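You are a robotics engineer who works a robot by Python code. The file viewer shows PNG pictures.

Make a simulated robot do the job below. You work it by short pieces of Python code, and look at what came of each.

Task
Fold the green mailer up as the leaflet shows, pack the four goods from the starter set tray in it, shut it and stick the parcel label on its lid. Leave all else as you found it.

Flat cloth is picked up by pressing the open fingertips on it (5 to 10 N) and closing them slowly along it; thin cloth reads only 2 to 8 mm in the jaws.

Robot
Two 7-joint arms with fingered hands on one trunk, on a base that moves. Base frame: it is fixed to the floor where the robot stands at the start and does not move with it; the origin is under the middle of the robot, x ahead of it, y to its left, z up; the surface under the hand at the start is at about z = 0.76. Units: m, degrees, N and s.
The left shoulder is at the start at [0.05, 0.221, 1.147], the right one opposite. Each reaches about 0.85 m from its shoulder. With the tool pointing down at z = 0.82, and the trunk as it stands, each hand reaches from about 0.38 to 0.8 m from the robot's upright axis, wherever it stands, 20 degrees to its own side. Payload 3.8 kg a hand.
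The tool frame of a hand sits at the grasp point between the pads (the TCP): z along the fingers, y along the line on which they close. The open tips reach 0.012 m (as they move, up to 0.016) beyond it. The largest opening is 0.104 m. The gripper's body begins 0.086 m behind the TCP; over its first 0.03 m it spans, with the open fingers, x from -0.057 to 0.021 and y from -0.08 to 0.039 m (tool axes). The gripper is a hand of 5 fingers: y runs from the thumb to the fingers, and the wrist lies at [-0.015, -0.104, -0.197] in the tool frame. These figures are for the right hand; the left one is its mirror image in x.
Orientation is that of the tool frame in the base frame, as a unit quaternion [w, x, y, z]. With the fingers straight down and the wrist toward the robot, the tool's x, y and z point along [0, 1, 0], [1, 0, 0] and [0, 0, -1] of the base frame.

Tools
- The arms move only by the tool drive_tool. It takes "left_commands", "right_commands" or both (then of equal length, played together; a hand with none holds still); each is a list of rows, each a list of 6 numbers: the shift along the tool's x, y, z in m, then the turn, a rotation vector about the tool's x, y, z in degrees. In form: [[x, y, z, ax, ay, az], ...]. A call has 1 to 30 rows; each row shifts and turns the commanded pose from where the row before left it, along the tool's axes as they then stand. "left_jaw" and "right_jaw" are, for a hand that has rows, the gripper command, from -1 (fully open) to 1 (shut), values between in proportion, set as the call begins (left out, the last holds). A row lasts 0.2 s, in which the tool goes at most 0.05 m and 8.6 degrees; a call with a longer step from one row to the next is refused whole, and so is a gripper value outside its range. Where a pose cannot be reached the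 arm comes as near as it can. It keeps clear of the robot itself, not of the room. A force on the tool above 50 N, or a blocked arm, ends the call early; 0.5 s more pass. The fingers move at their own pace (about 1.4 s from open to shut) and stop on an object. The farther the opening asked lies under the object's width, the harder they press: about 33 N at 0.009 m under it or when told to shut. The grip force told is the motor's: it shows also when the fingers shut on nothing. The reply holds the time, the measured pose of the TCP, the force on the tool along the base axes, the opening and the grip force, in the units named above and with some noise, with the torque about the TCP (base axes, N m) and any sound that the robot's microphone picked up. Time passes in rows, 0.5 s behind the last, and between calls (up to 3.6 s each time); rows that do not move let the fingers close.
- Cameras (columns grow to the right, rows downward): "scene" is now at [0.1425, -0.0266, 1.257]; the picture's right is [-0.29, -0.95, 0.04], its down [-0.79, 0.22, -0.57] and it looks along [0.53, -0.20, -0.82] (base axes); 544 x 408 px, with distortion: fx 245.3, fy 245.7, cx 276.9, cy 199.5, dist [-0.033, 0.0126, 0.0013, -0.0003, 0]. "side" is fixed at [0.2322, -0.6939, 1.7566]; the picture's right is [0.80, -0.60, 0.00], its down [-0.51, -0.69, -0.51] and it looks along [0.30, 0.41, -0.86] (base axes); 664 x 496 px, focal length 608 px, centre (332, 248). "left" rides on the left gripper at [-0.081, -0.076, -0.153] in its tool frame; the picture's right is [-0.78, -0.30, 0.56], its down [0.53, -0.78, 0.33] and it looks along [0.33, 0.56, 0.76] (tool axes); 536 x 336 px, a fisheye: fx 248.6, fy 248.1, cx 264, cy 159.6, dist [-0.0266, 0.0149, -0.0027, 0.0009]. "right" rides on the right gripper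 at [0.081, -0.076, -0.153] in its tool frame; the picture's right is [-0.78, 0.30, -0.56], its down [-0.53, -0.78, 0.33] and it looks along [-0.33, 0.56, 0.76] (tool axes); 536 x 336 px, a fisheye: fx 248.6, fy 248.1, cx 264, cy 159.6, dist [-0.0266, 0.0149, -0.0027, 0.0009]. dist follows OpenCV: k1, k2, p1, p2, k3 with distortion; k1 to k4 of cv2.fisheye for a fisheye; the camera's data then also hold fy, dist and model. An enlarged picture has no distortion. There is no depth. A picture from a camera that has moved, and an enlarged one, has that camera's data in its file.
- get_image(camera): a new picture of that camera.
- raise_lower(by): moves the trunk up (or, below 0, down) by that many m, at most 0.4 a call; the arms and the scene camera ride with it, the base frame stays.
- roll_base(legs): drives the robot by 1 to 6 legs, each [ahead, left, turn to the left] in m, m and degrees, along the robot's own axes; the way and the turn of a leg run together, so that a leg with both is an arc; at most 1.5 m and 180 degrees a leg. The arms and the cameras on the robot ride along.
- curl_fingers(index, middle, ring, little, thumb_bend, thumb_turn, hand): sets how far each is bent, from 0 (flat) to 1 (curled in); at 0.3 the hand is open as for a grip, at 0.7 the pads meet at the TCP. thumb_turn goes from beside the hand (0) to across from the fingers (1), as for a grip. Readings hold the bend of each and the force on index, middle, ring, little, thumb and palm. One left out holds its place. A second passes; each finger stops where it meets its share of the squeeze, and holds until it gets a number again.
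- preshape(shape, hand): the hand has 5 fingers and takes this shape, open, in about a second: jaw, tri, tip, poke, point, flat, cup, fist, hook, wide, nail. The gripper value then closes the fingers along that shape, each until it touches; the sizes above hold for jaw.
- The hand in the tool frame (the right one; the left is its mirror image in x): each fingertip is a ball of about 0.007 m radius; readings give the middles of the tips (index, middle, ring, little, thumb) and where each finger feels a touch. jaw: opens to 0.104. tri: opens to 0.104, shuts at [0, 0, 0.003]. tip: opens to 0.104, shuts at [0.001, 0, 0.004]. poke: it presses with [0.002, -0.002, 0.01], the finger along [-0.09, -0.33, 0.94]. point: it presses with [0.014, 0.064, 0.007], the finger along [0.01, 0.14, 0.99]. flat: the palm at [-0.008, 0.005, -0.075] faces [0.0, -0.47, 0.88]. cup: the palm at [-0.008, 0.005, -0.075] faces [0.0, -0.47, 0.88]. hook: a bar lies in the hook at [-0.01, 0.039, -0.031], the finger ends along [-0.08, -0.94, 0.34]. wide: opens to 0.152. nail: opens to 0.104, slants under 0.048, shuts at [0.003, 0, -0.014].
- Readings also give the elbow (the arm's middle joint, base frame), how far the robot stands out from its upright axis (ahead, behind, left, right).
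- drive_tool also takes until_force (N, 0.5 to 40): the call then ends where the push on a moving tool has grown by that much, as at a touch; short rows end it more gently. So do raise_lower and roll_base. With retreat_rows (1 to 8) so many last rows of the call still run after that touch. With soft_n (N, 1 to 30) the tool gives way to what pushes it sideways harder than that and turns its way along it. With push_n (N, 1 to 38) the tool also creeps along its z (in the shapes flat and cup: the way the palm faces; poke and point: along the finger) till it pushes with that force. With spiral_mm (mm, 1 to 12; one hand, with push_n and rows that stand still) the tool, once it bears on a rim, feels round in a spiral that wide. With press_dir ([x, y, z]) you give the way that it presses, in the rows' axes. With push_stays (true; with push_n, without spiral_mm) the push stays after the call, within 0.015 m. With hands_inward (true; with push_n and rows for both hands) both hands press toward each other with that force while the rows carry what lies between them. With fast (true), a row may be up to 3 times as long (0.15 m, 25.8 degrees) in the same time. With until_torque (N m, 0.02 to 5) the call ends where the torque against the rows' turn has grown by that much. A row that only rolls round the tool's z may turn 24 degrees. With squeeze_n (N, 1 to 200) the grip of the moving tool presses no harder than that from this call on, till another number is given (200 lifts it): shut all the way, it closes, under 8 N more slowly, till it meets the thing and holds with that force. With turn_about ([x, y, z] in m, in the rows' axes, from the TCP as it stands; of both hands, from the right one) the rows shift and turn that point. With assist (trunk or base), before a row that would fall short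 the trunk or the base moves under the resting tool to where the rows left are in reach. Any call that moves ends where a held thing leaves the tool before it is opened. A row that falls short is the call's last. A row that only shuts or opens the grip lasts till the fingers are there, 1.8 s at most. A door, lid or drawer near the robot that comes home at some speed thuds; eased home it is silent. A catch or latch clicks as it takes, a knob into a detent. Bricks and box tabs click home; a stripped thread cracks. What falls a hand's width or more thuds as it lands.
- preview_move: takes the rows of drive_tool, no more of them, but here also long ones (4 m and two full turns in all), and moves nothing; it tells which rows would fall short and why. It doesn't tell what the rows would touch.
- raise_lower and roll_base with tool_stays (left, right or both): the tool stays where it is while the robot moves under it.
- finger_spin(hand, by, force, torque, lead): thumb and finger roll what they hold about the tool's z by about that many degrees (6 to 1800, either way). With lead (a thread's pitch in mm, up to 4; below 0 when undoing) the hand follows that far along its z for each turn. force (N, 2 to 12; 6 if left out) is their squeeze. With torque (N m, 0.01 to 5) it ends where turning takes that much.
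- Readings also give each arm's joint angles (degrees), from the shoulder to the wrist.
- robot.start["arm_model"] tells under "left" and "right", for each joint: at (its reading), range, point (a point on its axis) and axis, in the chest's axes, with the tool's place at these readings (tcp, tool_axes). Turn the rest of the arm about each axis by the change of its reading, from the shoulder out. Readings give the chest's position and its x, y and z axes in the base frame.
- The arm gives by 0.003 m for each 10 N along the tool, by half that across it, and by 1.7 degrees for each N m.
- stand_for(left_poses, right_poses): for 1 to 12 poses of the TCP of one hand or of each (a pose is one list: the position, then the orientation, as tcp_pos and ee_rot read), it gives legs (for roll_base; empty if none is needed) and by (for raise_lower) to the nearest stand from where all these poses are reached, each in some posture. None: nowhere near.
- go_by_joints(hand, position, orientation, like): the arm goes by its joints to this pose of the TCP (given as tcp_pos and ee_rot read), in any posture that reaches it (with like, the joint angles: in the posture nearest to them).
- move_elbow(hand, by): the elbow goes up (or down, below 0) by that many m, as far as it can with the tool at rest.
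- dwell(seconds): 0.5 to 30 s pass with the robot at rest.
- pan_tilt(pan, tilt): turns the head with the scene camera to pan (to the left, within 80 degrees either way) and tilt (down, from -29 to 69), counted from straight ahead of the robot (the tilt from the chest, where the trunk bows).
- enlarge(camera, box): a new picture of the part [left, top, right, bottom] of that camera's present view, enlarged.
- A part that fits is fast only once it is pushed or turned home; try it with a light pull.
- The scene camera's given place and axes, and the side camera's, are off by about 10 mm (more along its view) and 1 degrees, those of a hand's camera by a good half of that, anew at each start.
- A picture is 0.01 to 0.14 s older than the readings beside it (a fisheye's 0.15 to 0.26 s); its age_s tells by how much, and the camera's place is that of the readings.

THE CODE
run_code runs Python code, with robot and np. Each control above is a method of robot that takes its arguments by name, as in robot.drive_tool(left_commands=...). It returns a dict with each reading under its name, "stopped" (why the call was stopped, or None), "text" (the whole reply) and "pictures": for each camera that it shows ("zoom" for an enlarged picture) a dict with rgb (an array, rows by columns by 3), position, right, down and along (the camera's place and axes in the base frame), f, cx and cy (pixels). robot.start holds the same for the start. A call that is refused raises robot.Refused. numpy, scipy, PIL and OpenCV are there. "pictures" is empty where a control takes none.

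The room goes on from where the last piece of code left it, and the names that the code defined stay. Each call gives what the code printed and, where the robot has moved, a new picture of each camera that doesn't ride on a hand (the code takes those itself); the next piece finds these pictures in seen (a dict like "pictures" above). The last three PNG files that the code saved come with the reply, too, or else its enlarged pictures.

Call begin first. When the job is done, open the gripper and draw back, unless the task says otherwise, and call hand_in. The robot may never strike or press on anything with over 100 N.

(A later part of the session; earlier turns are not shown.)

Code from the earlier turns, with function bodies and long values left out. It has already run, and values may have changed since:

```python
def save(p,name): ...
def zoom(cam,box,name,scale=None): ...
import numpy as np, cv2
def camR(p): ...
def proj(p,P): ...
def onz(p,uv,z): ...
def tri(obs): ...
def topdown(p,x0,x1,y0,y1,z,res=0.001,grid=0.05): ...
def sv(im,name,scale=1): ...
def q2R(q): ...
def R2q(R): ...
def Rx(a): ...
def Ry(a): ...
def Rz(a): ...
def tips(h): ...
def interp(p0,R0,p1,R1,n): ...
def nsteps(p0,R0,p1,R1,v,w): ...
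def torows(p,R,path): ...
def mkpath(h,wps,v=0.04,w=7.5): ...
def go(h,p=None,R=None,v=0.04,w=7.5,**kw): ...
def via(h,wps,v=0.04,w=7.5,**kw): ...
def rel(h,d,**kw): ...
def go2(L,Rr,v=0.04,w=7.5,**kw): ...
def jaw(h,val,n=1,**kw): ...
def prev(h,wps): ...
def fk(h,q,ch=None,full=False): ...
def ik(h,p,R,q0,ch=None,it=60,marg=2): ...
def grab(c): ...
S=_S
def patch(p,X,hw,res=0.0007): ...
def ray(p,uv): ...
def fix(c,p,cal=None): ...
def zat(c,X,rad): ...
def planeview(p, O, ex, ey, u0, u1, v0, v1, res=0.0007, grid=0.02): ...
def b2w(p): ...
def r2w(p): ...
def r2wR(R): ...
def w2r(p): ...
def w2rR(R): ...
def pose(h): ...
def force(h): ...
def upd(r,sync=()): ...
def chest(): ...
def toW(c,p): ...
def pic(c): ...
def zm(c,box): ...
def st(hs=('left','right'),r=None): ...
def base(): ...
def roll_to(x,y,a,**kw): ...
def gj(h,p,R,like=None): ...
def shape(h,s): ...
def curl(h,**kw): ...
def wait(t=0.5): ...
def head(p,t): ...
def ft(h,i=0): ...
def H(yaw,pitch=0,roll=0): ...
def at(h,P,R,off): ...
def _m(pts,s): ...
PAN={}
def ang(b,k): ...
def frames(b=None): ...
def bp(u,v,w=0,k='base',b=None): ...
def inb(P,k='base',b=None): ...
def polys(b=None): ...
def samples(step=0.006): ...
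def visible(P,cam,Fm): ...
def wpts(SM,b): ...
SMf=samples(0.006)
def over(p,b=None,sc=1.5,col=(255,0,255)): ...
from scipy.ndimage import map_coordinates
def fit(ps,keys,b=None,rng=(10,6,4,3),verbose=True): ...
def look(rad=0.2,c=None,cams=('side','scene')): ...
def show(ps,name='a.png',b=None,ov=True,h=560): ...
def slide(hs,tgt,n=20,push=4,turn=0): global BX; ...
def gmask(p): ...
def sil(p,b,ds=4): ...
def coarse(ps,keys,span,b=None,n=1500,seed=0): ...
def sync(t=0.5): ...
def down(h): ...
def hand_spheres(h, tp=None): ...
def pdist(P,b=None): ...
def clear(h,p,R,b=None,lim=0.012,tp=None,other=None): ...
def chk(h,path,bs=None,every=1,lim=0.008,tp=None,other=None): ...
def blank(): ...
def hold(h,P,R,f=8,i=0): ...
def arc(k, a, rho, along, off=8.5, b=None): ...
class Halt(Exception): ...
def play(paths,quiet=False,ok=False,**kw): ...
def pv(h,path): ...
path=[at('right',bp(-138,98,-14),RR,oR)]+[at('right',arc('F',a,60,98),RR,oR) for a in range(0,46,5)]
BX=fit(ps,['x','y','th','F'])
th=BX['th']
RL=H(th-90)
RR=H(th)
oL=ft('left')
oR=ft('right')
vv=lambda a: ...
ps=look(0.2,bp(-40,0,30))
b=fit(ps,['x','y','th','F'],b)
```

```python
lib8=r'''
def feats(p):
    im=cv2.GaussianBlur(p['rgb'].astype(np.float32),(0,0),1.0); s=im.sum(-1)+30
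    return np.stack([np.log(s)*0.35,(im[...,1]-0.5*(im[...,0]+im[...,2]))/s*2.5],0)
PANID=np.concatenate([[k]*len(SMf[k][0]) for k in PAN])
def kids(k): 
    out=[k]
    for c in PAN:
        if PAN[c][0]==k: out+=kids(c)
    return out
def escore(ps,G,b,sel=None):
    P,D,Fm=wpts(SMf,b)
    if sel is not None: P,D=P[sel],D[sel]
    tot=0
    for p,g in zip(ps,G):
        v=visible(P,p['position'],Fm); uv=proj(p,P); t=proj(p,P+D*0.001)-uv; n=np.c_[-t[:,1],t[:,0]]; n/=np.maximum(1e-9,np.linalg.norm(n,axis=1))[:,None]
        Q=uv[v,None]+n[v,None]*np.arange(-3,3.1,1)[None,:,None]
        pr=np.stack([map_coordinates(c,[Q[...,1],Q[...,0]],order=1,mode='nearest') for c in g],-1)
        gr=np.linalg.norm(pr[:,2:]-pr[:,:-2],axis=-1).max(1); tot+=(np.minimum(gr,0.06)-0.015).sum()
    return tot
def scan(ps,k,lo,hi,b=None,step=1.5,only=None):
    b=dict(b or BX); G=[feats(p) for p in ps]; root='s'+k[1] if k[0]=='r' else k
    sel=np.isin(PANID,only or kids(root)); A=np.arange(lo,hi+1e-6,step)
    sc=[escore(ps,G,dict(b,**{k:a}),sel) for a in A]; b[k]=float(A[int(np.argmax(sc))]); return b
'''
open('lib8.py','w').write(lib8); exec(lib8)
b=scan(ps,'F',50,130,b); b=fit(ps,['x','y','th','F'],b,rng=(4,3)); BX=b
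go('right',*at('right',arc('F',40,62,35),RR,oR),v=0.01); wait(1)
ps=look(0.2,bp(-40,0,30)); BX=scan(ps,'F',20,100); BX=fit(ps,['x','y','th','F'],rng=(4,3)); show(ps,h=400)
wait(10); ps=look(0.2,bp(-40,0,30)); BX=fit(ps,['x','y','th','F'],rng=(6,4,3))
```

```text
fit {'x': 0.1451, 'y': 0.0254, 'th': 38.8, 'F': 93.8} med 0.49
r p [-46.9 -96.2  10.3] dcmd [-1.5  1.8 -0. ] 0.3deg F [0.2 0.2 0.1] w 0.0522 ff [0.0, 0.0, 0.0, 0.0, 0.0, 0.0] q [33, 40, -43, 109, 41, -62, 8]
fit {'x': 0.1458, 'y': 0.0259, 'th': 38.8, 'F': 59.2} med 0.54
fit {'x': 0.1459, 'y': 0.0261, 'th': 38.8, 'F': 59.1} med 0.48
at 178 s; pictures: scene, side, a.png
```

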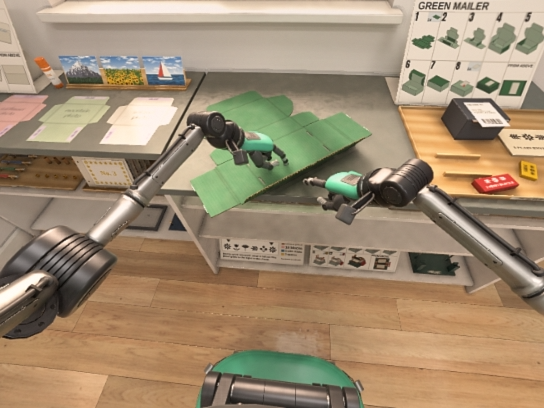

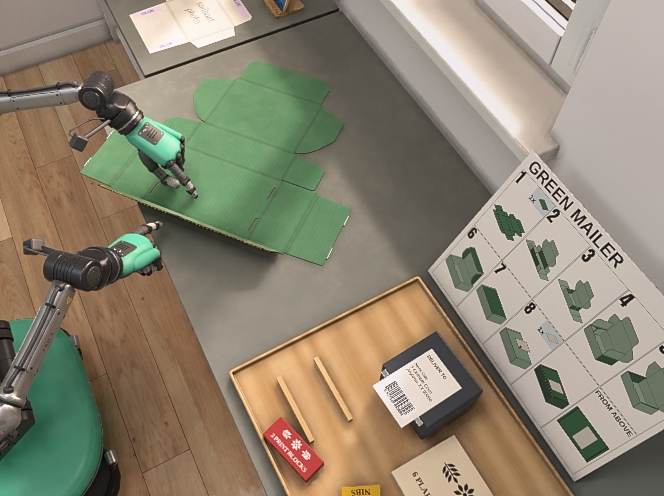

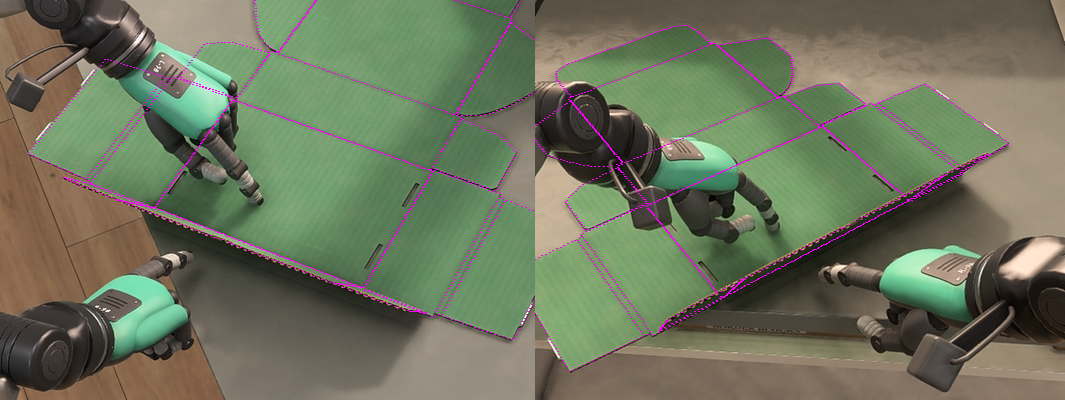

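```python
rel('left',[0,0,0.025],quiet=True); sync()
go('left',*at('left',bp(5,30,30),RL,oL),quiet=True)
hold('left',bp(5,30,0),RL,f=15)
def sweep(h,k,a0,a1,rho,along,R,o,step=4,**kw):
    n=max(1,int(np.ceil(abs(a1-a0)/step))); f=lambda x,a: x(a) if callable(x) else x
    return play({h:[at(h,arc(k,a,f(rho,a),f(along,a)),f(R,a),o) for a in np.linspace(a0,a1,n+1)]},**kw)
go('right',*at('right',arc('F',50,62,35),RR,oR),v=0.01,quiet=True)
sweep('right','F',50,126,62,35,RR,oR); st('left')
ps=look(0.2,bp(-40,0,30)); b=scan(ps,'F',100,140); b=fit(ps,['x','y','th','F'],b,rng=(4,3)); p1=ps[0]; BX=b
sweep('right','F',126,66,62,35,RR,oR,step=6)
ps=look(0.2,bp(-40,0,30)); BX=scan(ps,'F',60,110); BX=fit(ps,['x','y','th','F'],rng=(4,3)); sv(np.hstack([over(p1,b,0.8),over(ps[0],BX,0.8)]),'a.png')
```

```text
l p [72.8 88.4 19. ] dcmd [ -1.3  -0.1 -12.5] 1.7deg F [-1.1 -0.2  0.7] w 0.0958 ff [0.1, 0.0, 0.0, 0.0, 0.0, 0.1] q [48, 20, -35, 74, 53, -66, -28]
Traceback (most recent call last):
  File "code33", line 2, in <module>
    rel('left',[0,0,0.025],quiet=True); sync()
    ~~~^^^^^^^^^^^^^^^^^^^^^^^^^^^^^^^
Halt: stopped
at 178 s; pictures: scene, side
```

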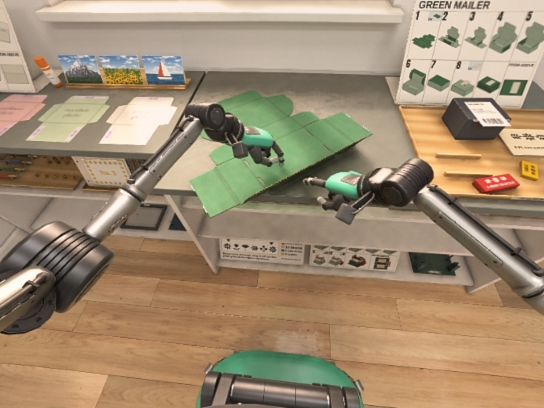

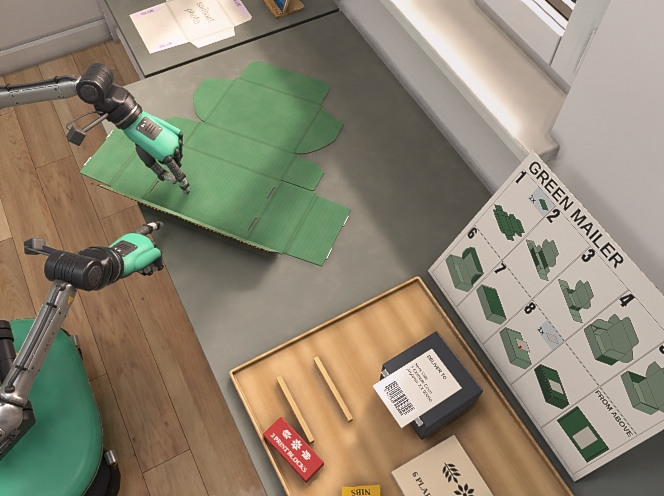

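```python
def sync(t=0.5,hs=('left','right')): upd(robot.dwell(seconds=t),sync=hs)
def unhold(h,dz=0.035):
    p,R=S['cmd'][h]
    r=robot.drive_tool(**{h+'_commands':torows(p,R,interp(p,R,p+[0,0,dz],R,max(2,int(dz/0.015))))}); upd(r); sync(0.5,(h,))
def sweep(h,k,a0,a1,rho,along,R,o,step=4,**kw):
    n=max(1,int(np.ceil(abs(a1-a0)/step))); f=lambda x,a: x(a) if callable(x) else x
    return play({h:[at(h,arc(k,a,f(rho,a),f(along,a)),f(R,a),o) for a in np.linspace(a0,a1,n+1)]},**kw)
sync(0.5,('left',))
go('left',*at('left',bp(5,30,25),RL,oL),quiet=True)
hold('left',bp(5,30,0),RL,f=15)
go('right',*at('right',arc('F',50,62,35),RR,oR),v=0.01,quiet=True)
sweep('right','F',50,126,62,35,RR,oR); st('left')
ps=look(0.2,bp(-40,0,30)); b=scan(ps,'F',100,140); b=fit(ps,['x','y','th','F'],b,rng=(4,3)); p1=ps[0]; BX=b
sweep('right','F',126,66,62,35,RR,oR,step=6)
ps=look(0.2,bp(-40,0,30)); BX=scan(ps,'F',60,110); BX=fit(ps,['x','y','th','F'],rng=(4,3)); sv(np.hstack([over(p1,b,0.8),over(ps[0],BX,0.8)]),'a.png')
```

```text
l p [105.2 110.    5.3] dcmd [0. 0. 0.] 0.0deg F [-4.1  4.8 14.1] w 0.0 ff [13.5, 0.0, 0.0, 0.0, 0.0, 0.0] q [52, 17, -33, 61, 57, -62, -38]
r p [ 16.1 -45.9  31.6] dcmd [-3.5 -0.4 -0.6] 0.4deg F [-3.3 -3.8  0.9] w 0.0512 ff [7.1, 0.0, 0.0, 0.0, 0.0, 0.0] q [45, 26, -46, 93, 40, -65, 5]
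l p [104.3 107.9   5.2] dcmd [-0.9 -2.1 -0.1] 0.3deg F [-1.9  4.6 14. ] w 0.0001 ff [14.2, 0.0, 0.1, 0.0, 0.1, 0.1] q [52, 17, -33, 61, 57, -62, -38]
fit {'x': 0.1456, 'y': 0.0257, 'th': 38.8, 'F': 122.4} med 0.48
r p [-31.  -84.4  29.8] dcmd [-1.6  0.6 -0.4] 0.2deg F [0.3 0.2 0.1] w 0.0506 ff [0.0, 0.0, 0.1, 0.0, 0.1, 0.0] q [37, 36, -43, 107, 42, -65, 7]
fit {'x': 0.1455, 'y': 0.0256, 'th': 38.8, 'F': 81.9} med 0.52
at 190 s; pictures: scene, side, a.png
```

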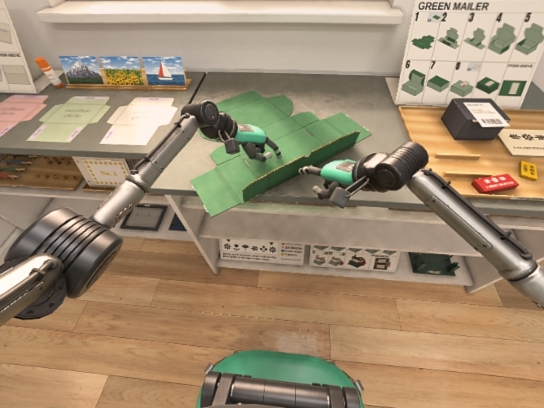

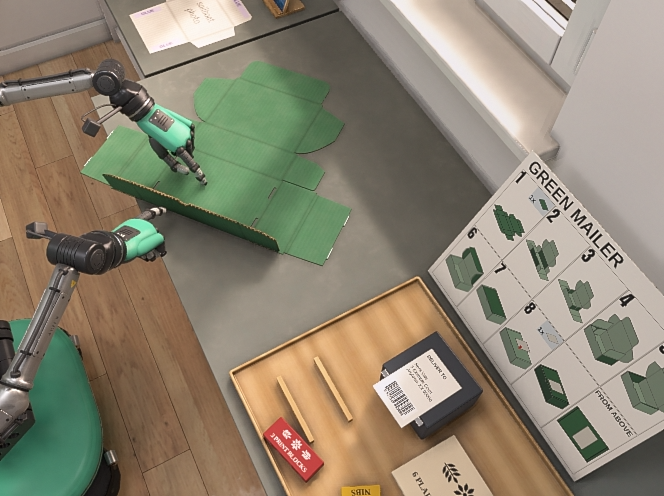

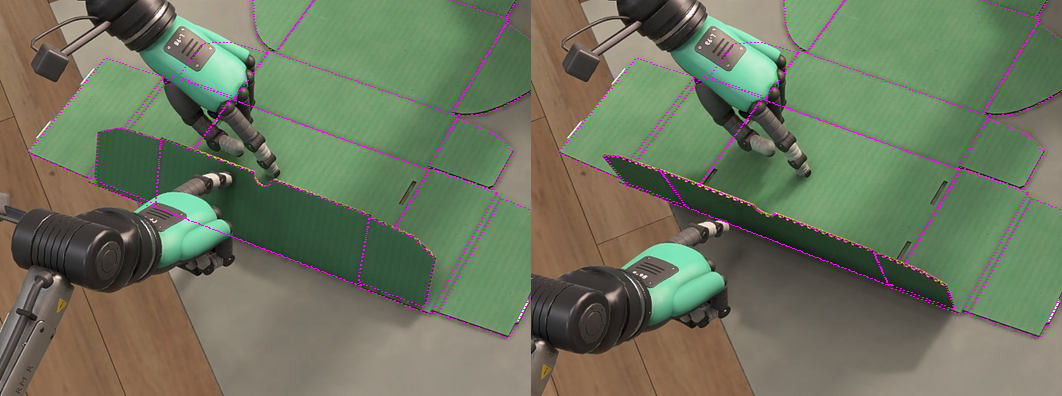

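```python
sweep('right','F',70,134.5,62,35,RR,oR); st('left')
ps=look(0.2,bp(-40,0,30)); b=scan(ps,'F',110,145); b=fit(ps,['x','y','th','F'],b,rng=(4,3))
sweep('right','F',134.5,70,62,35,RR,oR,step=6)
ps=look(0.2,bp(-40,0,30)); BX=scan(ps,'F',60,110); BX=fit(ps,['x','y','th','F'],rng=(4,3)); blank()
unhold('left',0.05)
```

```text
r p [ 21.4 -40.5  27.2] dcmd [-3.9  0.4  0. ] 0.3deg F [-5.4 -4.6 -1.5] w 0.0504 ff [7.2, 0.1, 0.1, 0.0, 0.1, 0.1] q [45, 25, -46, 91, 40, -64, 4]
l p [104.8 107.3   5.6] dcmd [-0.4 -2.7  0.3] 0.4deg F [-0.6  2.7 15.1] w 0.0001 ff [14.9, 0.0, 0.0, 0.0, 0.0, 0.1] q [52, 17, -33, 61, 57, -61, -38]
fit {'x': 0.1456, 'y': 0.0257, 'th': 38.8, 'F': 129.5} med 0.42
r p [-29.4 -82.3  32.2] dcmd [-2.7  0.4 -0.2] 0.3deg F [0.5 0.8 0.7] w 0.0514 ff [0.0, 0.0, 0.0, 0.0, 0.0, 0.0] q [38, 36, -44, 106, 42, -65, 8]
fit {'x': 0.1456, 'y': 0.0256, 'th': 38.7, 'F': 91.4} med 0.53
at 199 s; pictures: scene, side, a.png
```

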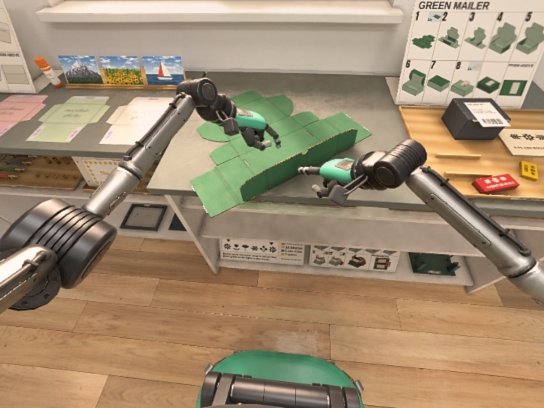

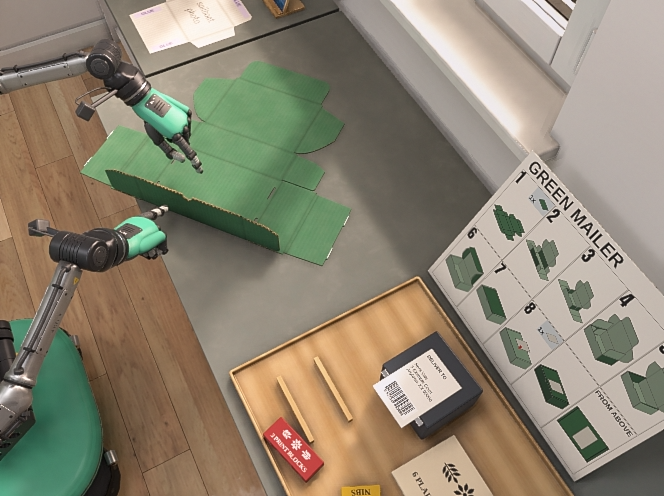

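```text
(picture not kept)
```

```python
go('left',[0.0,0.30,0.16],H(-30),quiet=True)
go('right',S['cmd']['right'][0]+[-0.02,-0.03,0.10],quiet=True)
shape('right','jaw'); jaw('right',-0.1,n=3,quiet=True); sync()
RR=H(BX['th'])
go('right',bp(-76,-35,120),RR,quiet=True); go('right',bp(-76,-35,50),RR,v=0.02); wait(0.5)
print(inb(tips('right')))
jaw('right',1,n=5,squeeze_n=22); print(inb(tips('right')),S['r']['right_gripper_force'])
ps=look(0.2,bp(-40,0,30)); BX=fit(ps,['x','y','th','F'],rng=(6,4,3)); show(ps,h=400)
```

```text
r p [106.9 -48.2  53.5] dcmd [-1.3  1.1  2. ] 0.5deg F [-0.6  0.2  0.2] w 0.0569 ff [0.0, 0.0, 0.0, 0.0, 0.1, 0.0] q [58, 17, -45, 69, 48, -62, -7]
[[ -40.7  -26.6   47.7]
 [ -40.2  -43.6   47.8]
 [ -39.5  -59.6   51.9]
 [ -38.7  -75.7   64. ]
 [-112.5  -32.9   50.2]]
r p [106.8 -47.9  53.8] dcmd [-1.4  1.4  2.3] 0.5deg F [-0.6  0.7  0.2] w 0.0 ff [12.9, 6.1, 2.7, 0.0, 21.3, 0.0] q [58, 17, -45, 69, 48, -62, -7]
[[-74.1 -26.1  48.7]
 [-74.3 -45.2  48. ]
 [-75.1 -59.8  51. ]
 [-74.1 -75.4  64.6]
 [-86.6 -31.5  48.9]] 21.3
fit {'x': 0.1474, 'y': 0.0229, 'th': 35.6, 'F': 89.8} med 0.42
at 212 s; pictures: scene, side, a.png
```

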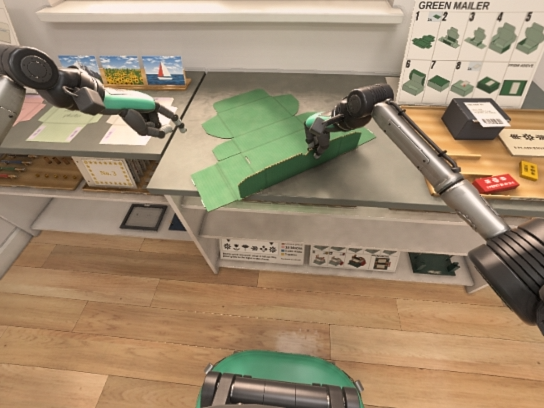

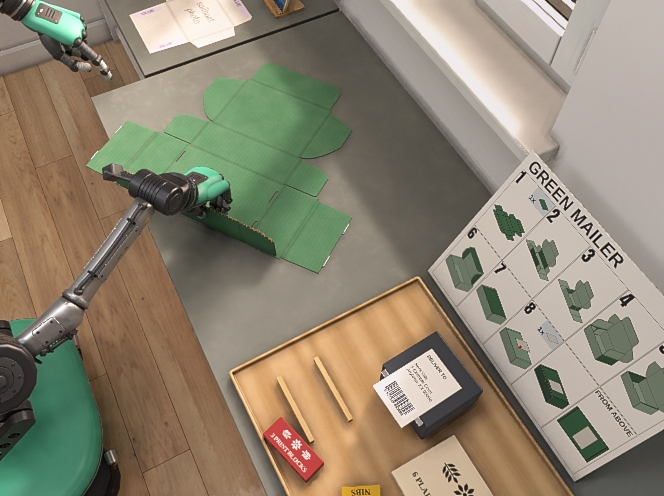

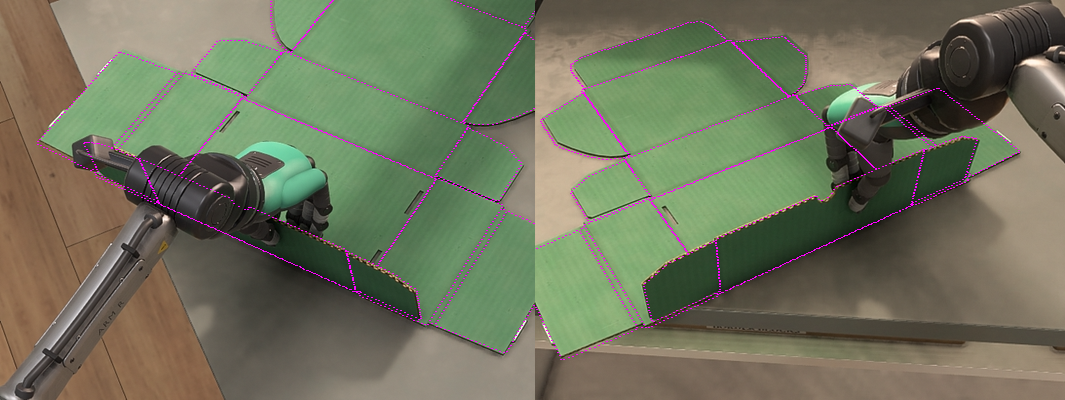

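```python
def carry(h,tgt,n=20,**kw):
    global BX
    b0=dict(BX); p,R=S['cmd'][h]; R0,t0=frames(b0)['base']; path=[]
    for t in np.arange(1,n+1)/n:
        t=t*t*(3-2*t)*0.5+0.5*t
        b=dict(b0,**{k:b0.get(k,0.0015 if k=='z' else 0)+(tgt[k]-b0.get(k,0.0015 if k=='z' else 0))*t for k in tgt}); R1,t1=frames(b)['base']; Q=R1@R0.T
        path.append((Q@(p-t0)+t1,Q@R))
    r=play({h:path},**kw); BX=dict(b0,**tgt); return r
carry('right',dict(x=0.115,y=-0.04,th=62),n=18)
ps=look(0.30,bp(100,0)); BX=coarse(ps,['x','y','th'],[0.01,0.01,4],n=300); BX=fit(ps,['x','y','th']); show(ps,h=400)
```

```text
r p [ 113.4 -118.7   52.1] dcmd [1.3 3.5 0.6] 0.4deg F [-0.5  0.4  4.8] w 0.0 ff [17.7, 5.6, 0.8, 0.1, 22.4, 0.0] q [63, 19, -40, 52, 71, -70, -53]
fit {'x': 0.1331, 'y': -0.0385, 'th': 51.7} med 0.57
at 215 s; pictures: scene, side, a.png
```

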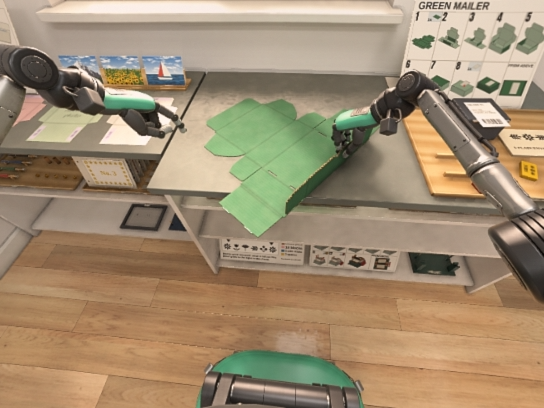

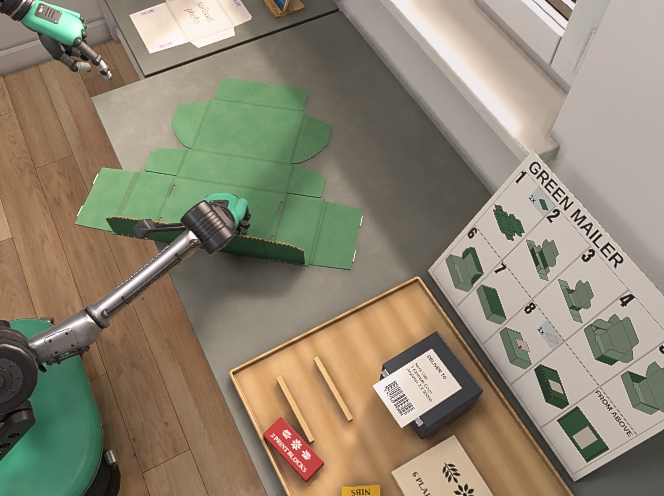

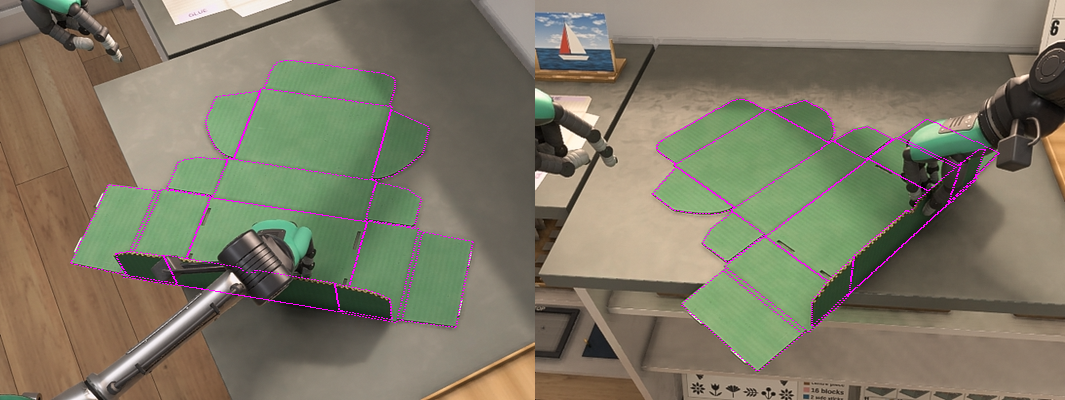

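```python
rel('right',[0,0,0.007],v=0.005)
roll_to(-0.45,0.0,0.0,tool_stays='right'); st('right')
ps=look(0.30,bp(100,0)); BX=fit(ps,['x','y','th'])
carry('right',dict(x=0.09,y=-0.09,th=80),n=18)
ps=look(0.30,bp(100,0)); BX=coarse(ps,['x','y','th'],[0.01,0.01,4],n=300); BX=fit(ps,['x','y','th']); blank()
```

```text
r p [ 113.3 -120.    59. ] dcmd [1.3 2.1 0.5] 0.2deg F [-0.3  0.2 -1.2] w 0.0 ff [15.7, 5.3, 1.0, 0.2, 22.1, 0.0] q [63, 19, -40, 54, 70, -71, -52]
base [-0.4522  0.0017 -0.2   ] None
r p [ 112.  -120.4   57.5] dcmd [0. 0. 0.] 0.0deg F [-0.2  0.4 -0.4] w 0.0 ff [16.7, 5.9, 1.4, 0.0, 24.0, 0.1] q [50, 32, -40, 84, 70, -71, -38]
fit {'x': 0.129, 'y': -0.0412, 'th': 54.0} med 0.56
r p [ 110.4 -169.7   57.8] dcmd [ 0.9 -1.1  0.3] 0.3deg F [ 0.8  1.2 -0.1] w 0.0 ff [16.3, 3.4, 2.6, 0.1, 22.0, 0.0] q [57, 31, -39, 68, 83, -85, -72]
fit {'x': 0.0899, 'y': -0.0899, 'th': 80.5} med 0.58
at 223 s; pictures: scene, side, a.png
```

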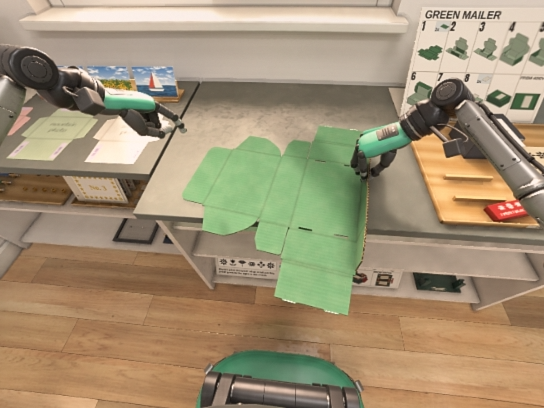

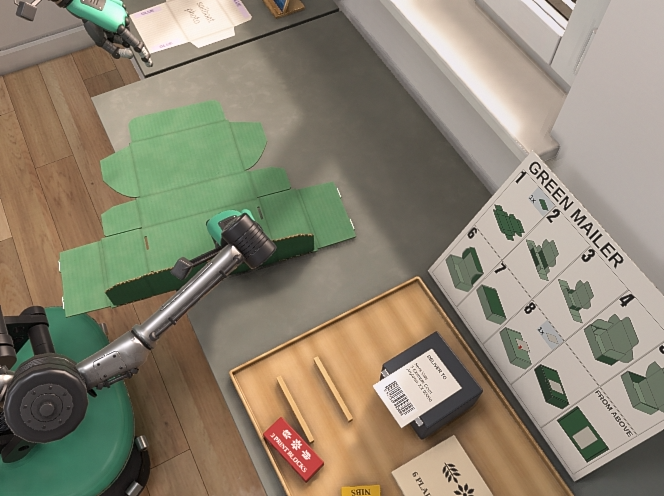

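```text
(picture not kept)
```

```python
carry('right',dict(x=0.076,y=-0.10,th=92),n=10)
rel('right',[0,0,-0.004],v=0.004)
jaw('right',-0.1,n=4,quiet=True); rel('right',[0,0,0.09],quiet=True); sync()
ps=look(0.30,bp(100,0)); BX=coarse(ps,['x','y','th'],[0.005,0.005,2],n=200); BX=fit(ps,['x','y','th','F']); show(ps,h=400)
print(bp(315,103),bp(315,88))
```

```text
r p [ 110.9 -173.8   58.9] dcmd [-0.  -0.6  1.4] 0.3deg F [ 0.1 -1.6  0.1] w 0.0 ff [16.2, 4.1, 2.6, 0.0, 22.9, 0.0] q [61, 27, -41, 59, 85, -92, -85]
r p [ 111.6 -173.5   53. ] dcmd [ 0.7 -0.2 -0.5] 0.2deg F [0.3 0.7 0.3] w 0.0 ff [16.3, 4.2, 2.5, 0.1, 22.8, 0.0] q [61, 27, -41, 58, 84, -92, -86]
fit {'x': 0.0728, 'y': -0.1033, 'th': 93.5, 'F': 90.4} med 0.49
[-0.0491  0.2048  0.0015] [-0.0341  0.2057  0.0015]
at 230 s; pictures: scene, side, a.png
```

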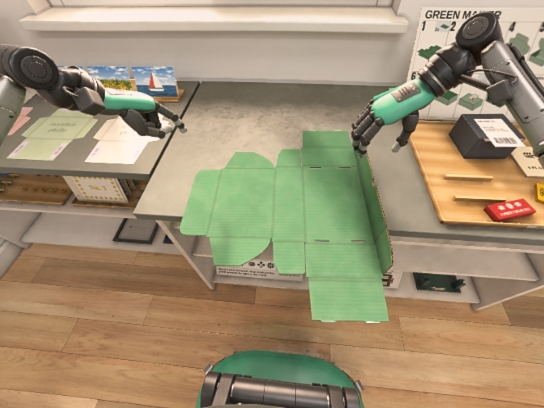

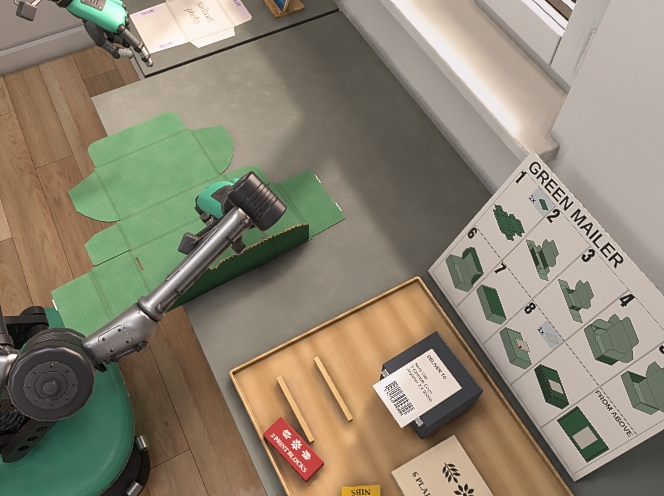

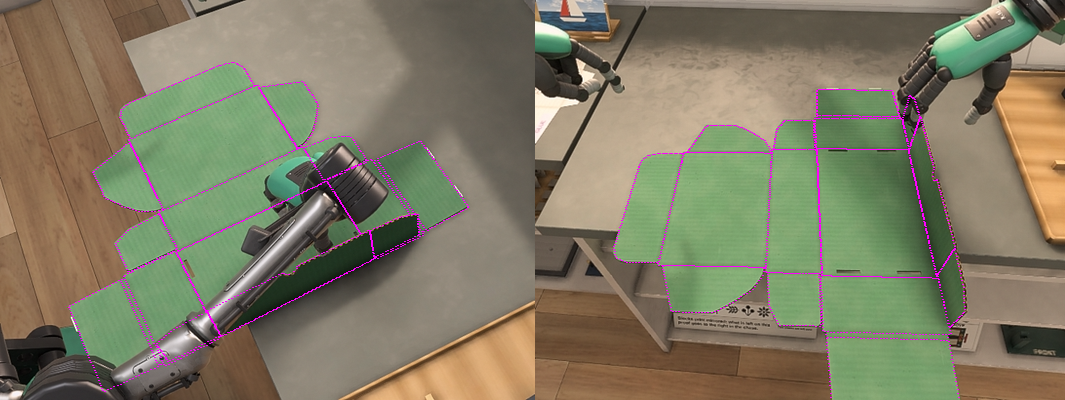

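```python
shape('right','point'); shape('left','point'); curl('left',index=0.0)
roll_to(-0.50,0.0,0.0); head(0,45)
oL=ft('left'); oR=ft('right'); print(oL,oR)
RR=H(90); hp=at('right',bp(25,-5,8),RR,oR); chk('right',[hp],lim=0.015)
for a in (100,120,130): print(a,clear('right',*hp,b=dict(BX,B=a),lim=0.02))
rho=lambda a: np.interp(a,[0,45,75,100],[250,245,170,120])
alo=lambda a: np.interp(a,[0,30,70,100],[88,85,50,20])
RLf=lambda a: H(np.interp(a,[0,20,60,100],[-20,-35,-70,-75]))
A=np.arange(0,101,10)
path=[at('left',arc('B',a,rho(a),alo(a)),RLf(a),oL) for a in A]
chk('left',path,[dict(BX,B=a) for a in A],other=hp)
pv('left',[at('left',bp(335,150,40),RLf(0),oL),at('left',bp(335,150,-24),RLf(0),oL)]+path)
```

```text
base [-0.5014 -0.0009  0.1   ] None
[-0.0112  0.0959 -0.0242] [0.0141 0.0632 0.0008]
0 {'base:f0': 0, 'F:thumb': 3, 'table:f0': 2}  
100 {'base:f0': 0, 'F:thumb': 3, 'F:f3': 17, 'F:f2': 18, 'table:f0': 2}
120 {'base:f0': 0, 'F:thumb': 3, 'F:f3': 17, 'F:f2': 18, 'B:f0': 19, 'lid:f0': 19, 'table:f0': 2}
130 {'base:f0': 0, 'F:thumb': 3, 'F:f3': 17, 'F:f2': 18, 'B:f0': 6, 'lid:f0': 5, 'lid:palm': 0, 'lid:wrist': -1, 'lid:f1': 3, 'lid:f3': 10, 'lid:f2': 6, 'T:palm': 15, 'T:cam': 14, 'T:wrist': -10, 'table:f0': 2}
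0 {'T:f0': -7}  
1 {'T:f0': -6}  
2 {'T:f0': -9}  
3 {'T:f0': -9}  
4 {'T:f0': -4}  
5 {'lid:f0': 3, 'T:f0': 0}  
6 {'lid:f0': 0, 'T:f0': 6}  
7 {'lid:f0': 0}  
8 {'lid:f0': 0}  
9 {'lid:f0': 0}  
10 {'lid:f0': 0}  
left ['every row is in reach']
at 236 s; pictures: scene, side
```

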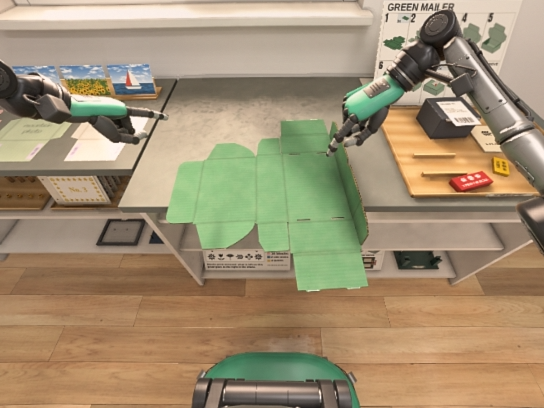

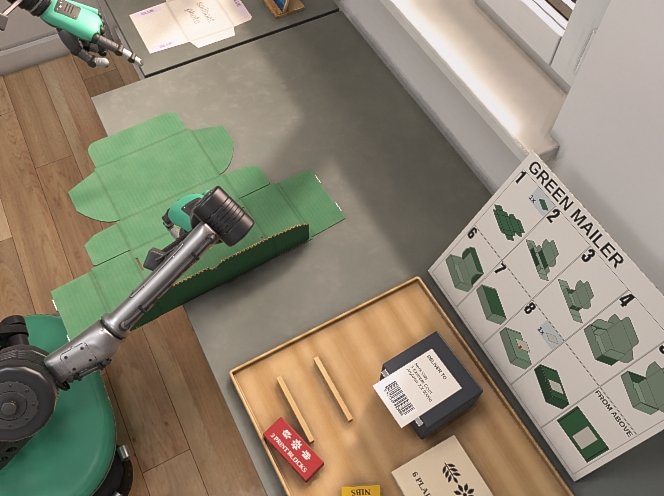

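```python
alo=lambda a: np.interp(a,[0,30,70,100],[82,78,50,20])
RLf=lambda a: H(np.interp(a,[0,20,60,100],[-20,-30,-65,-75]),-14)
path=[at('left',arc('B',a,rho(a),alo(a)),RLf(a),oL) for a in A]
chk('left',path,[dict(BX,B=a) for a in A],other=hp,every=2)
pre=[at('left',bp(345,160,60),RLf(0),oL),at('left',bp(340,135,-24),RLf(0),oL)]
chk('left',pre+[at('left',bp(327,82,-24),RLf(0),oL)],other=hp)
go('right',*at('right',bp(35,-5,130),RR,oR),quiet=True); go('right',*at('right',bp(35,-5,40),RR,oR),quiet=True)
hold('right',bp(35,-5,0),RR,f=13)
via('left',pre,v=0.03); go('left',*at('left',bp(327,82,-24),RLf(0),oL),v=0.012)
sweep('left','B',-1,45,rho,alo,RLf,oL,step=2.5); st('right')
ps=look(0.24,bp(80,0,80)); b=scan(ps,'B',20,60,only=['B','eBL','eBR']); b=scan(ps,'lid',-5,30,b); b=fit(ps,['x','y','th','B','lid','T'],b,rng=(6,4,3)); show(ps,b=b,h=450)
```

```text
0 {'T:f0': -9}  
2 {'T:f0': -8}  
4 {'T:f0': 0}  
6 {'lid:f0': 0}  
8 {'lid:f0': 0}  
10 {'lid:f0': 0}  
0 {}  [-49, 30, 22, 140, 48, -35, -18]
1 {}  
2 {'T:f0': 2}  
r p [  89.9 -132.3    6.1] dcmd [0. 0. 0.] 0.0deg F [ 0.8 -4.3 12.5] w 0.0 ff [12.8, 0.1, 0.0, 0.0, 0.0, 0.0] q [59, 20, -40, 50, 79, -80, -80]
l p [-160.2  267.8  -69.7] dcmd [ 0.5 -0.3 -0.5] 0.2deg F [-0.1 -0.  -0.2] w 0.051 ff [0.1, 0.1, 0.1, 0.1, 0.1, 0.1] q [-37, 28, 10, 123, 47, -30, -25]
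l p [-106.   258.2  -70.6] dcmd [ 1.  -0.3 -1.4] 0.2deg F [-1.   0.1  0.4] w 0.051 ff [0.0, 0.0, 0.0, 0.1, 0.0, 0.1] q [-24, 26, 6, 117, 43, -36, -22]
l p [-58.1 223.6 122.6] dcmd [-3.   0.3  0.6] 0.3deg F [-0.   0.3 -1.7] w 0.0557 ff [1.3, 0.0, 0.0, 0.1, 0.0, 0.1] q [2, 52, 5, 122, 80, -62, -32]
r p [  88.5 -130.7    6.1] dcmd [-1.4  1.6  0. ] 0.3deg F [ 0.1 -0.1 13.1] w 0.096 ff [12.7, 0.1, 0.0, 0.0, 0.0, 0.1] q [59, 20, -40, 50, 79, -80, -80]
fit {'x': 0.073, 'y': -0.1038, 'th': 93.5, 'B': 35.7, 'lid': 16.0, 'T': 3.2} med 0.43
at 250 s; pictures: scene, side, a.png
```

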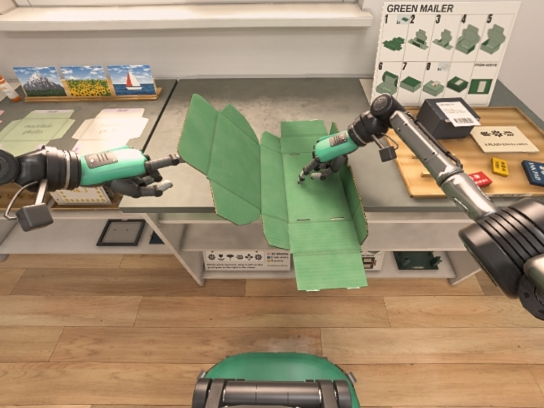

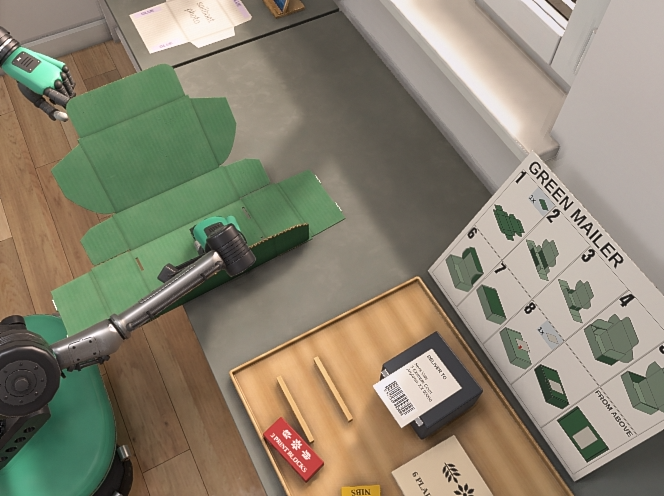

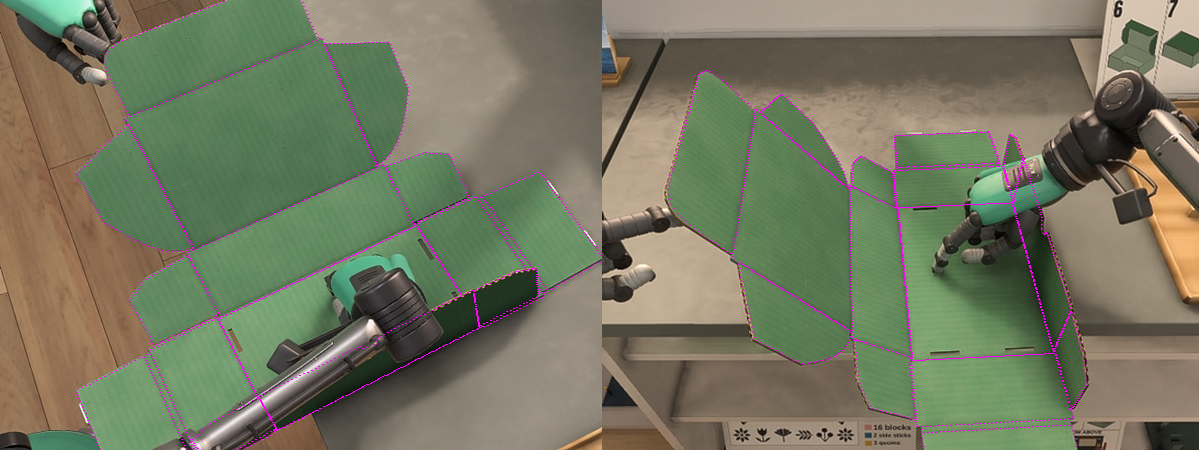

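```python
BX=b
rho=lambda a: np.interp(a,[45,55,70,85,140],[245,170,100,62,62])
alo=lambda a: np.interp(a,[45,55,70,85,140],[67.5,45,20,-5,-5])
RLf=lambda a: H(np.interp(a,[45,70,140],[-51.9,-75,-80]),np.interp(a,[45,70,100,130],[-14,-12,-8,0]))
A=np.arange(45,131,8)
chk('left',[at('left',arc('B',a,rho(a),alo(a),b=dict(BX,lid=0)),RLf(a),oL) for a in A],[dict(BX,B=a,lid=0,T=0) for a in A],every=2)
BX.update(lid=0.,T=0.)
sweep('left','B',45,70,rho,alo,RLf,oL,step=1.25); sweep('left','B',70,100,rho,alo,RLf,oL,step=2); st('right')
ps=look(0.24,bp(60,0,120)); b=scan(ps,'B',80,110,only=['B','eBL','eBR']); b=scan(ps,'lid',-5,30,b); b=fit(ps,['x','y','th','B','lid','T'],b,rng=(6,4,3)); show(ps,b=b,h=450)
```

```text
0 {'T:f0': -8}  
2 {'lid:f0': -7}  
4 {'B:f0': 6, 'lid:f0': -6}  
6 {'B:f0': -4, 'lid:f0': -1}  
8 {'B:f0': -2, 'lid:f0': 0}  
10 {'B:f0': 1, 'lid:f0': 1, 'other:f0': -1}  
l p [ 33.2 102.2  49. ] dcmd [-0.4  0.2  0. ] 0.5deg F [-0.2  3.  -0.2] w 0.0438 ff [2.1, 0.0, 0.0, 0.1, 0.0, 0.1] q [38, 30, -28, 87, 78, -71, -55]
l p [61.5 60.7 33.8] dcmd [-2.4 -1.6  7.1] 2.2deg F [-2.2  1.   8.3] w 0.0519 ff [14.8, 0.0, 0.0, 0.1, 0.0, 0.0] q [46, 22, -33, 74, 75, -71, -59]
r p [  88.  -130.8    6.3] dcmd [-1.9  1.5  0.2] 0.1deg F [ 0.6 -2.7 12.8] w 0.0958 ff [12.5, 0.0, 0.0, 0.1, 0.0, 0.1] q [59, 19, -40, 50, 79, -80, -80]
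fit {'x': 0.0735, 'y': -0.1037, 'th': 93.5, 'B': 100.1, 'lid': 2.2, 'T': 3.5} med 0.41
at 259 s; pictures: scene, side, a.png
```

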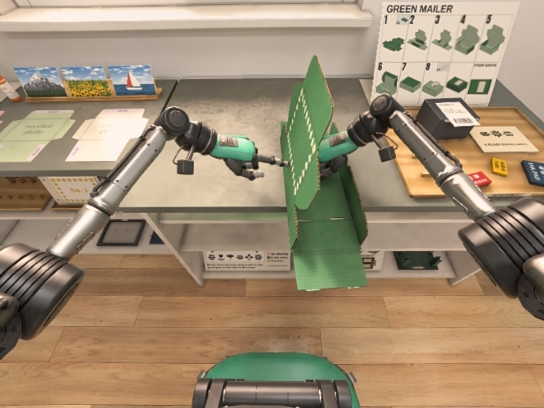

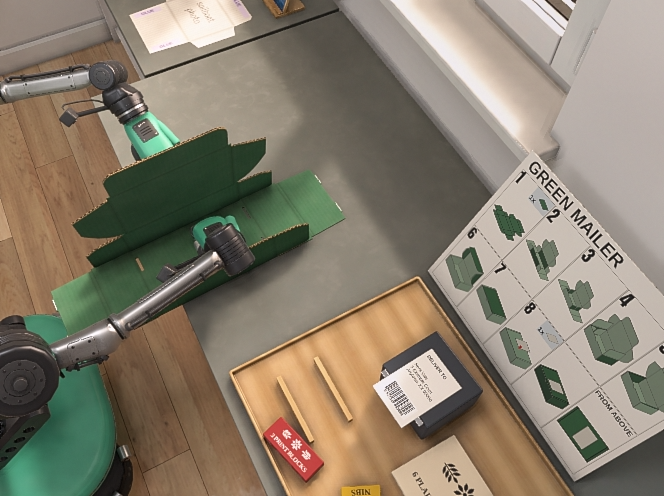

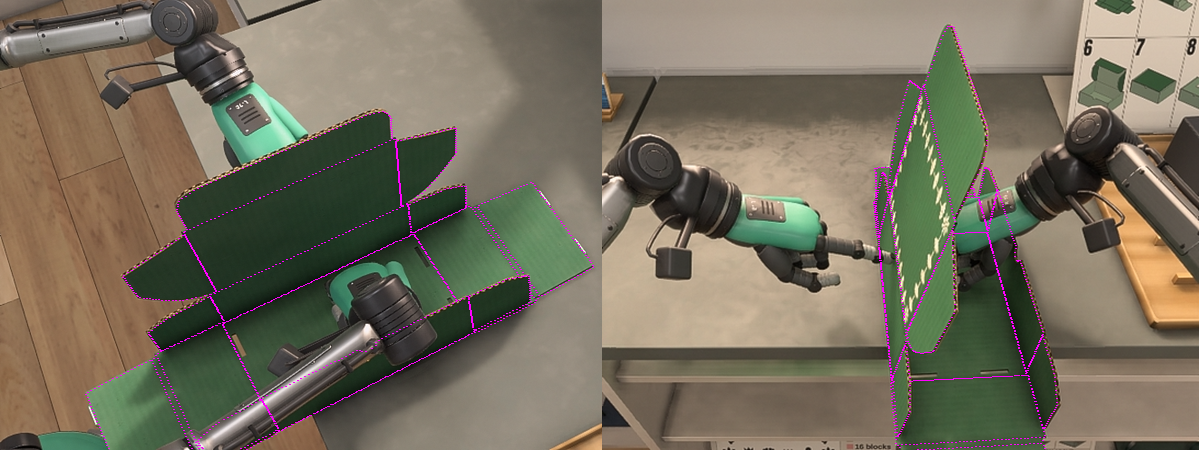

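```python
BX=b; print(inb(tips('left')[0],'B'))
go('left',S['cmd']['left'][0]+[0,0.012,0.008],v=0.005)
go('left',*at('left',arc('B',50,62,-5),H(-80,-5),oL),v=0.012); wait(0.5)
ps=look(0.24,bp(60,0,120)); b=scan(ps,'B',50,85); b=fit(ps,['x','y','th','B','lid','T'],b,rng=(6,4,3)); BX=b; show(ps,h=350)
```

```text
[149.9  -1.1  -9.6]
l p [60.9 72.3 38.9] dcmd [-3.  -1.9  4.2] 1.5deg F [-2.3  1.5  4.2] w 0.0491 ff [17.9, 0.0, 0.0, 0.0, 0.0, 0.0] q [46, 23, -33, 75, 75, -72, -58]
l p [ 66.3 113.3  20.7] dcmd [0.6 0.2 9.6] 3.5deg F [-3.1  8.6 13.1] w 0.0541 ff [23.6, 0.0, 0.1, 0.0, 0.0, 0.0] q [47, 25, -31, 69, 78, -75, -67]
fit {'x': 0.0731, 'y': -0.1039, 'th': 93.5, 'B': 67.1, 'lid': 2.4, 'T': 2.2} med 0.37
at 262 s; pictures: scene, side, a.png
```

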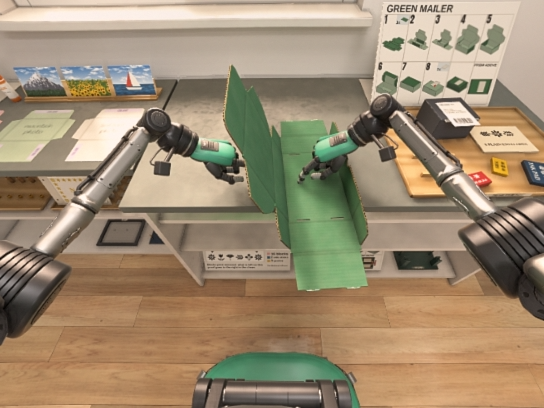

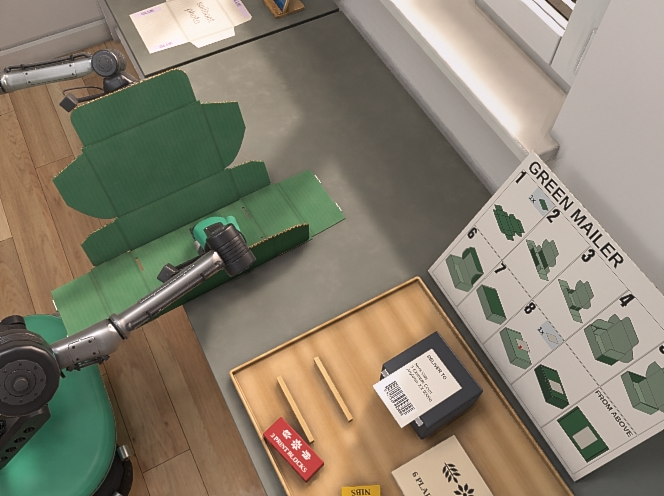

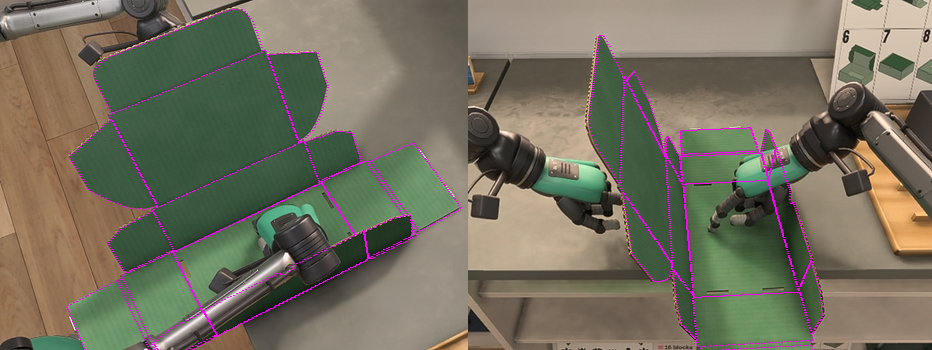

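```python
print(inb(tips('left')[0],'B'),S['r'].get('left_touch'),ft('left'))
rel('left',[0,0.010,0.014],v=0.004)
print(inb(tips('left')[0],'B'))
rel('left',[0,0.015,0.003],v=0.004)
print(inb(tips('left')[0],'B'))
ps=look(0.24,bp(60,0,120)); b=fit(ps,['x','y','th','B','lid','T'],rng=(8,4,3)); BX=b; show(ps,h=350)
```

```text
[152.6  -2.2 -10.8] [[-0.0144, 0.1127, -0.0399], None, None, None, None] [-0.0124  0.106  -0.0384]
l p [ 65.5 123.9  26.4] dcmd [-0.3  0.7  1.3] 0.2deg F [0.4 0.2 0.2] w 0.0512 ff [0.1, 0.0, 0.0, 0.1, 0.0, 0.0] q [48, 26, -32, 71, 76, -77, -64]
[151.6  -6.1 -30.1]
l p [ 66.1 138.5  27.1] dcmd [ 0.4  0.4 -1. ] 0.2deg F [-0.6 -0.2 -0.3] w 0.0512 ff [0.0, 0.0, 0.0, 0.0, 0.0, 0.1] q [48, 27, -32, 70, 77, -78, -66]
[157.9  -7.6 -43.3]
fit {'x': 0.0732, 'y': -0.1037, 'th': 93.5, 'B': 54.2, 'lid': 20.5, 'T': -1.2} med 0.39
at 265 s; pictures: scene, side, a.png
```

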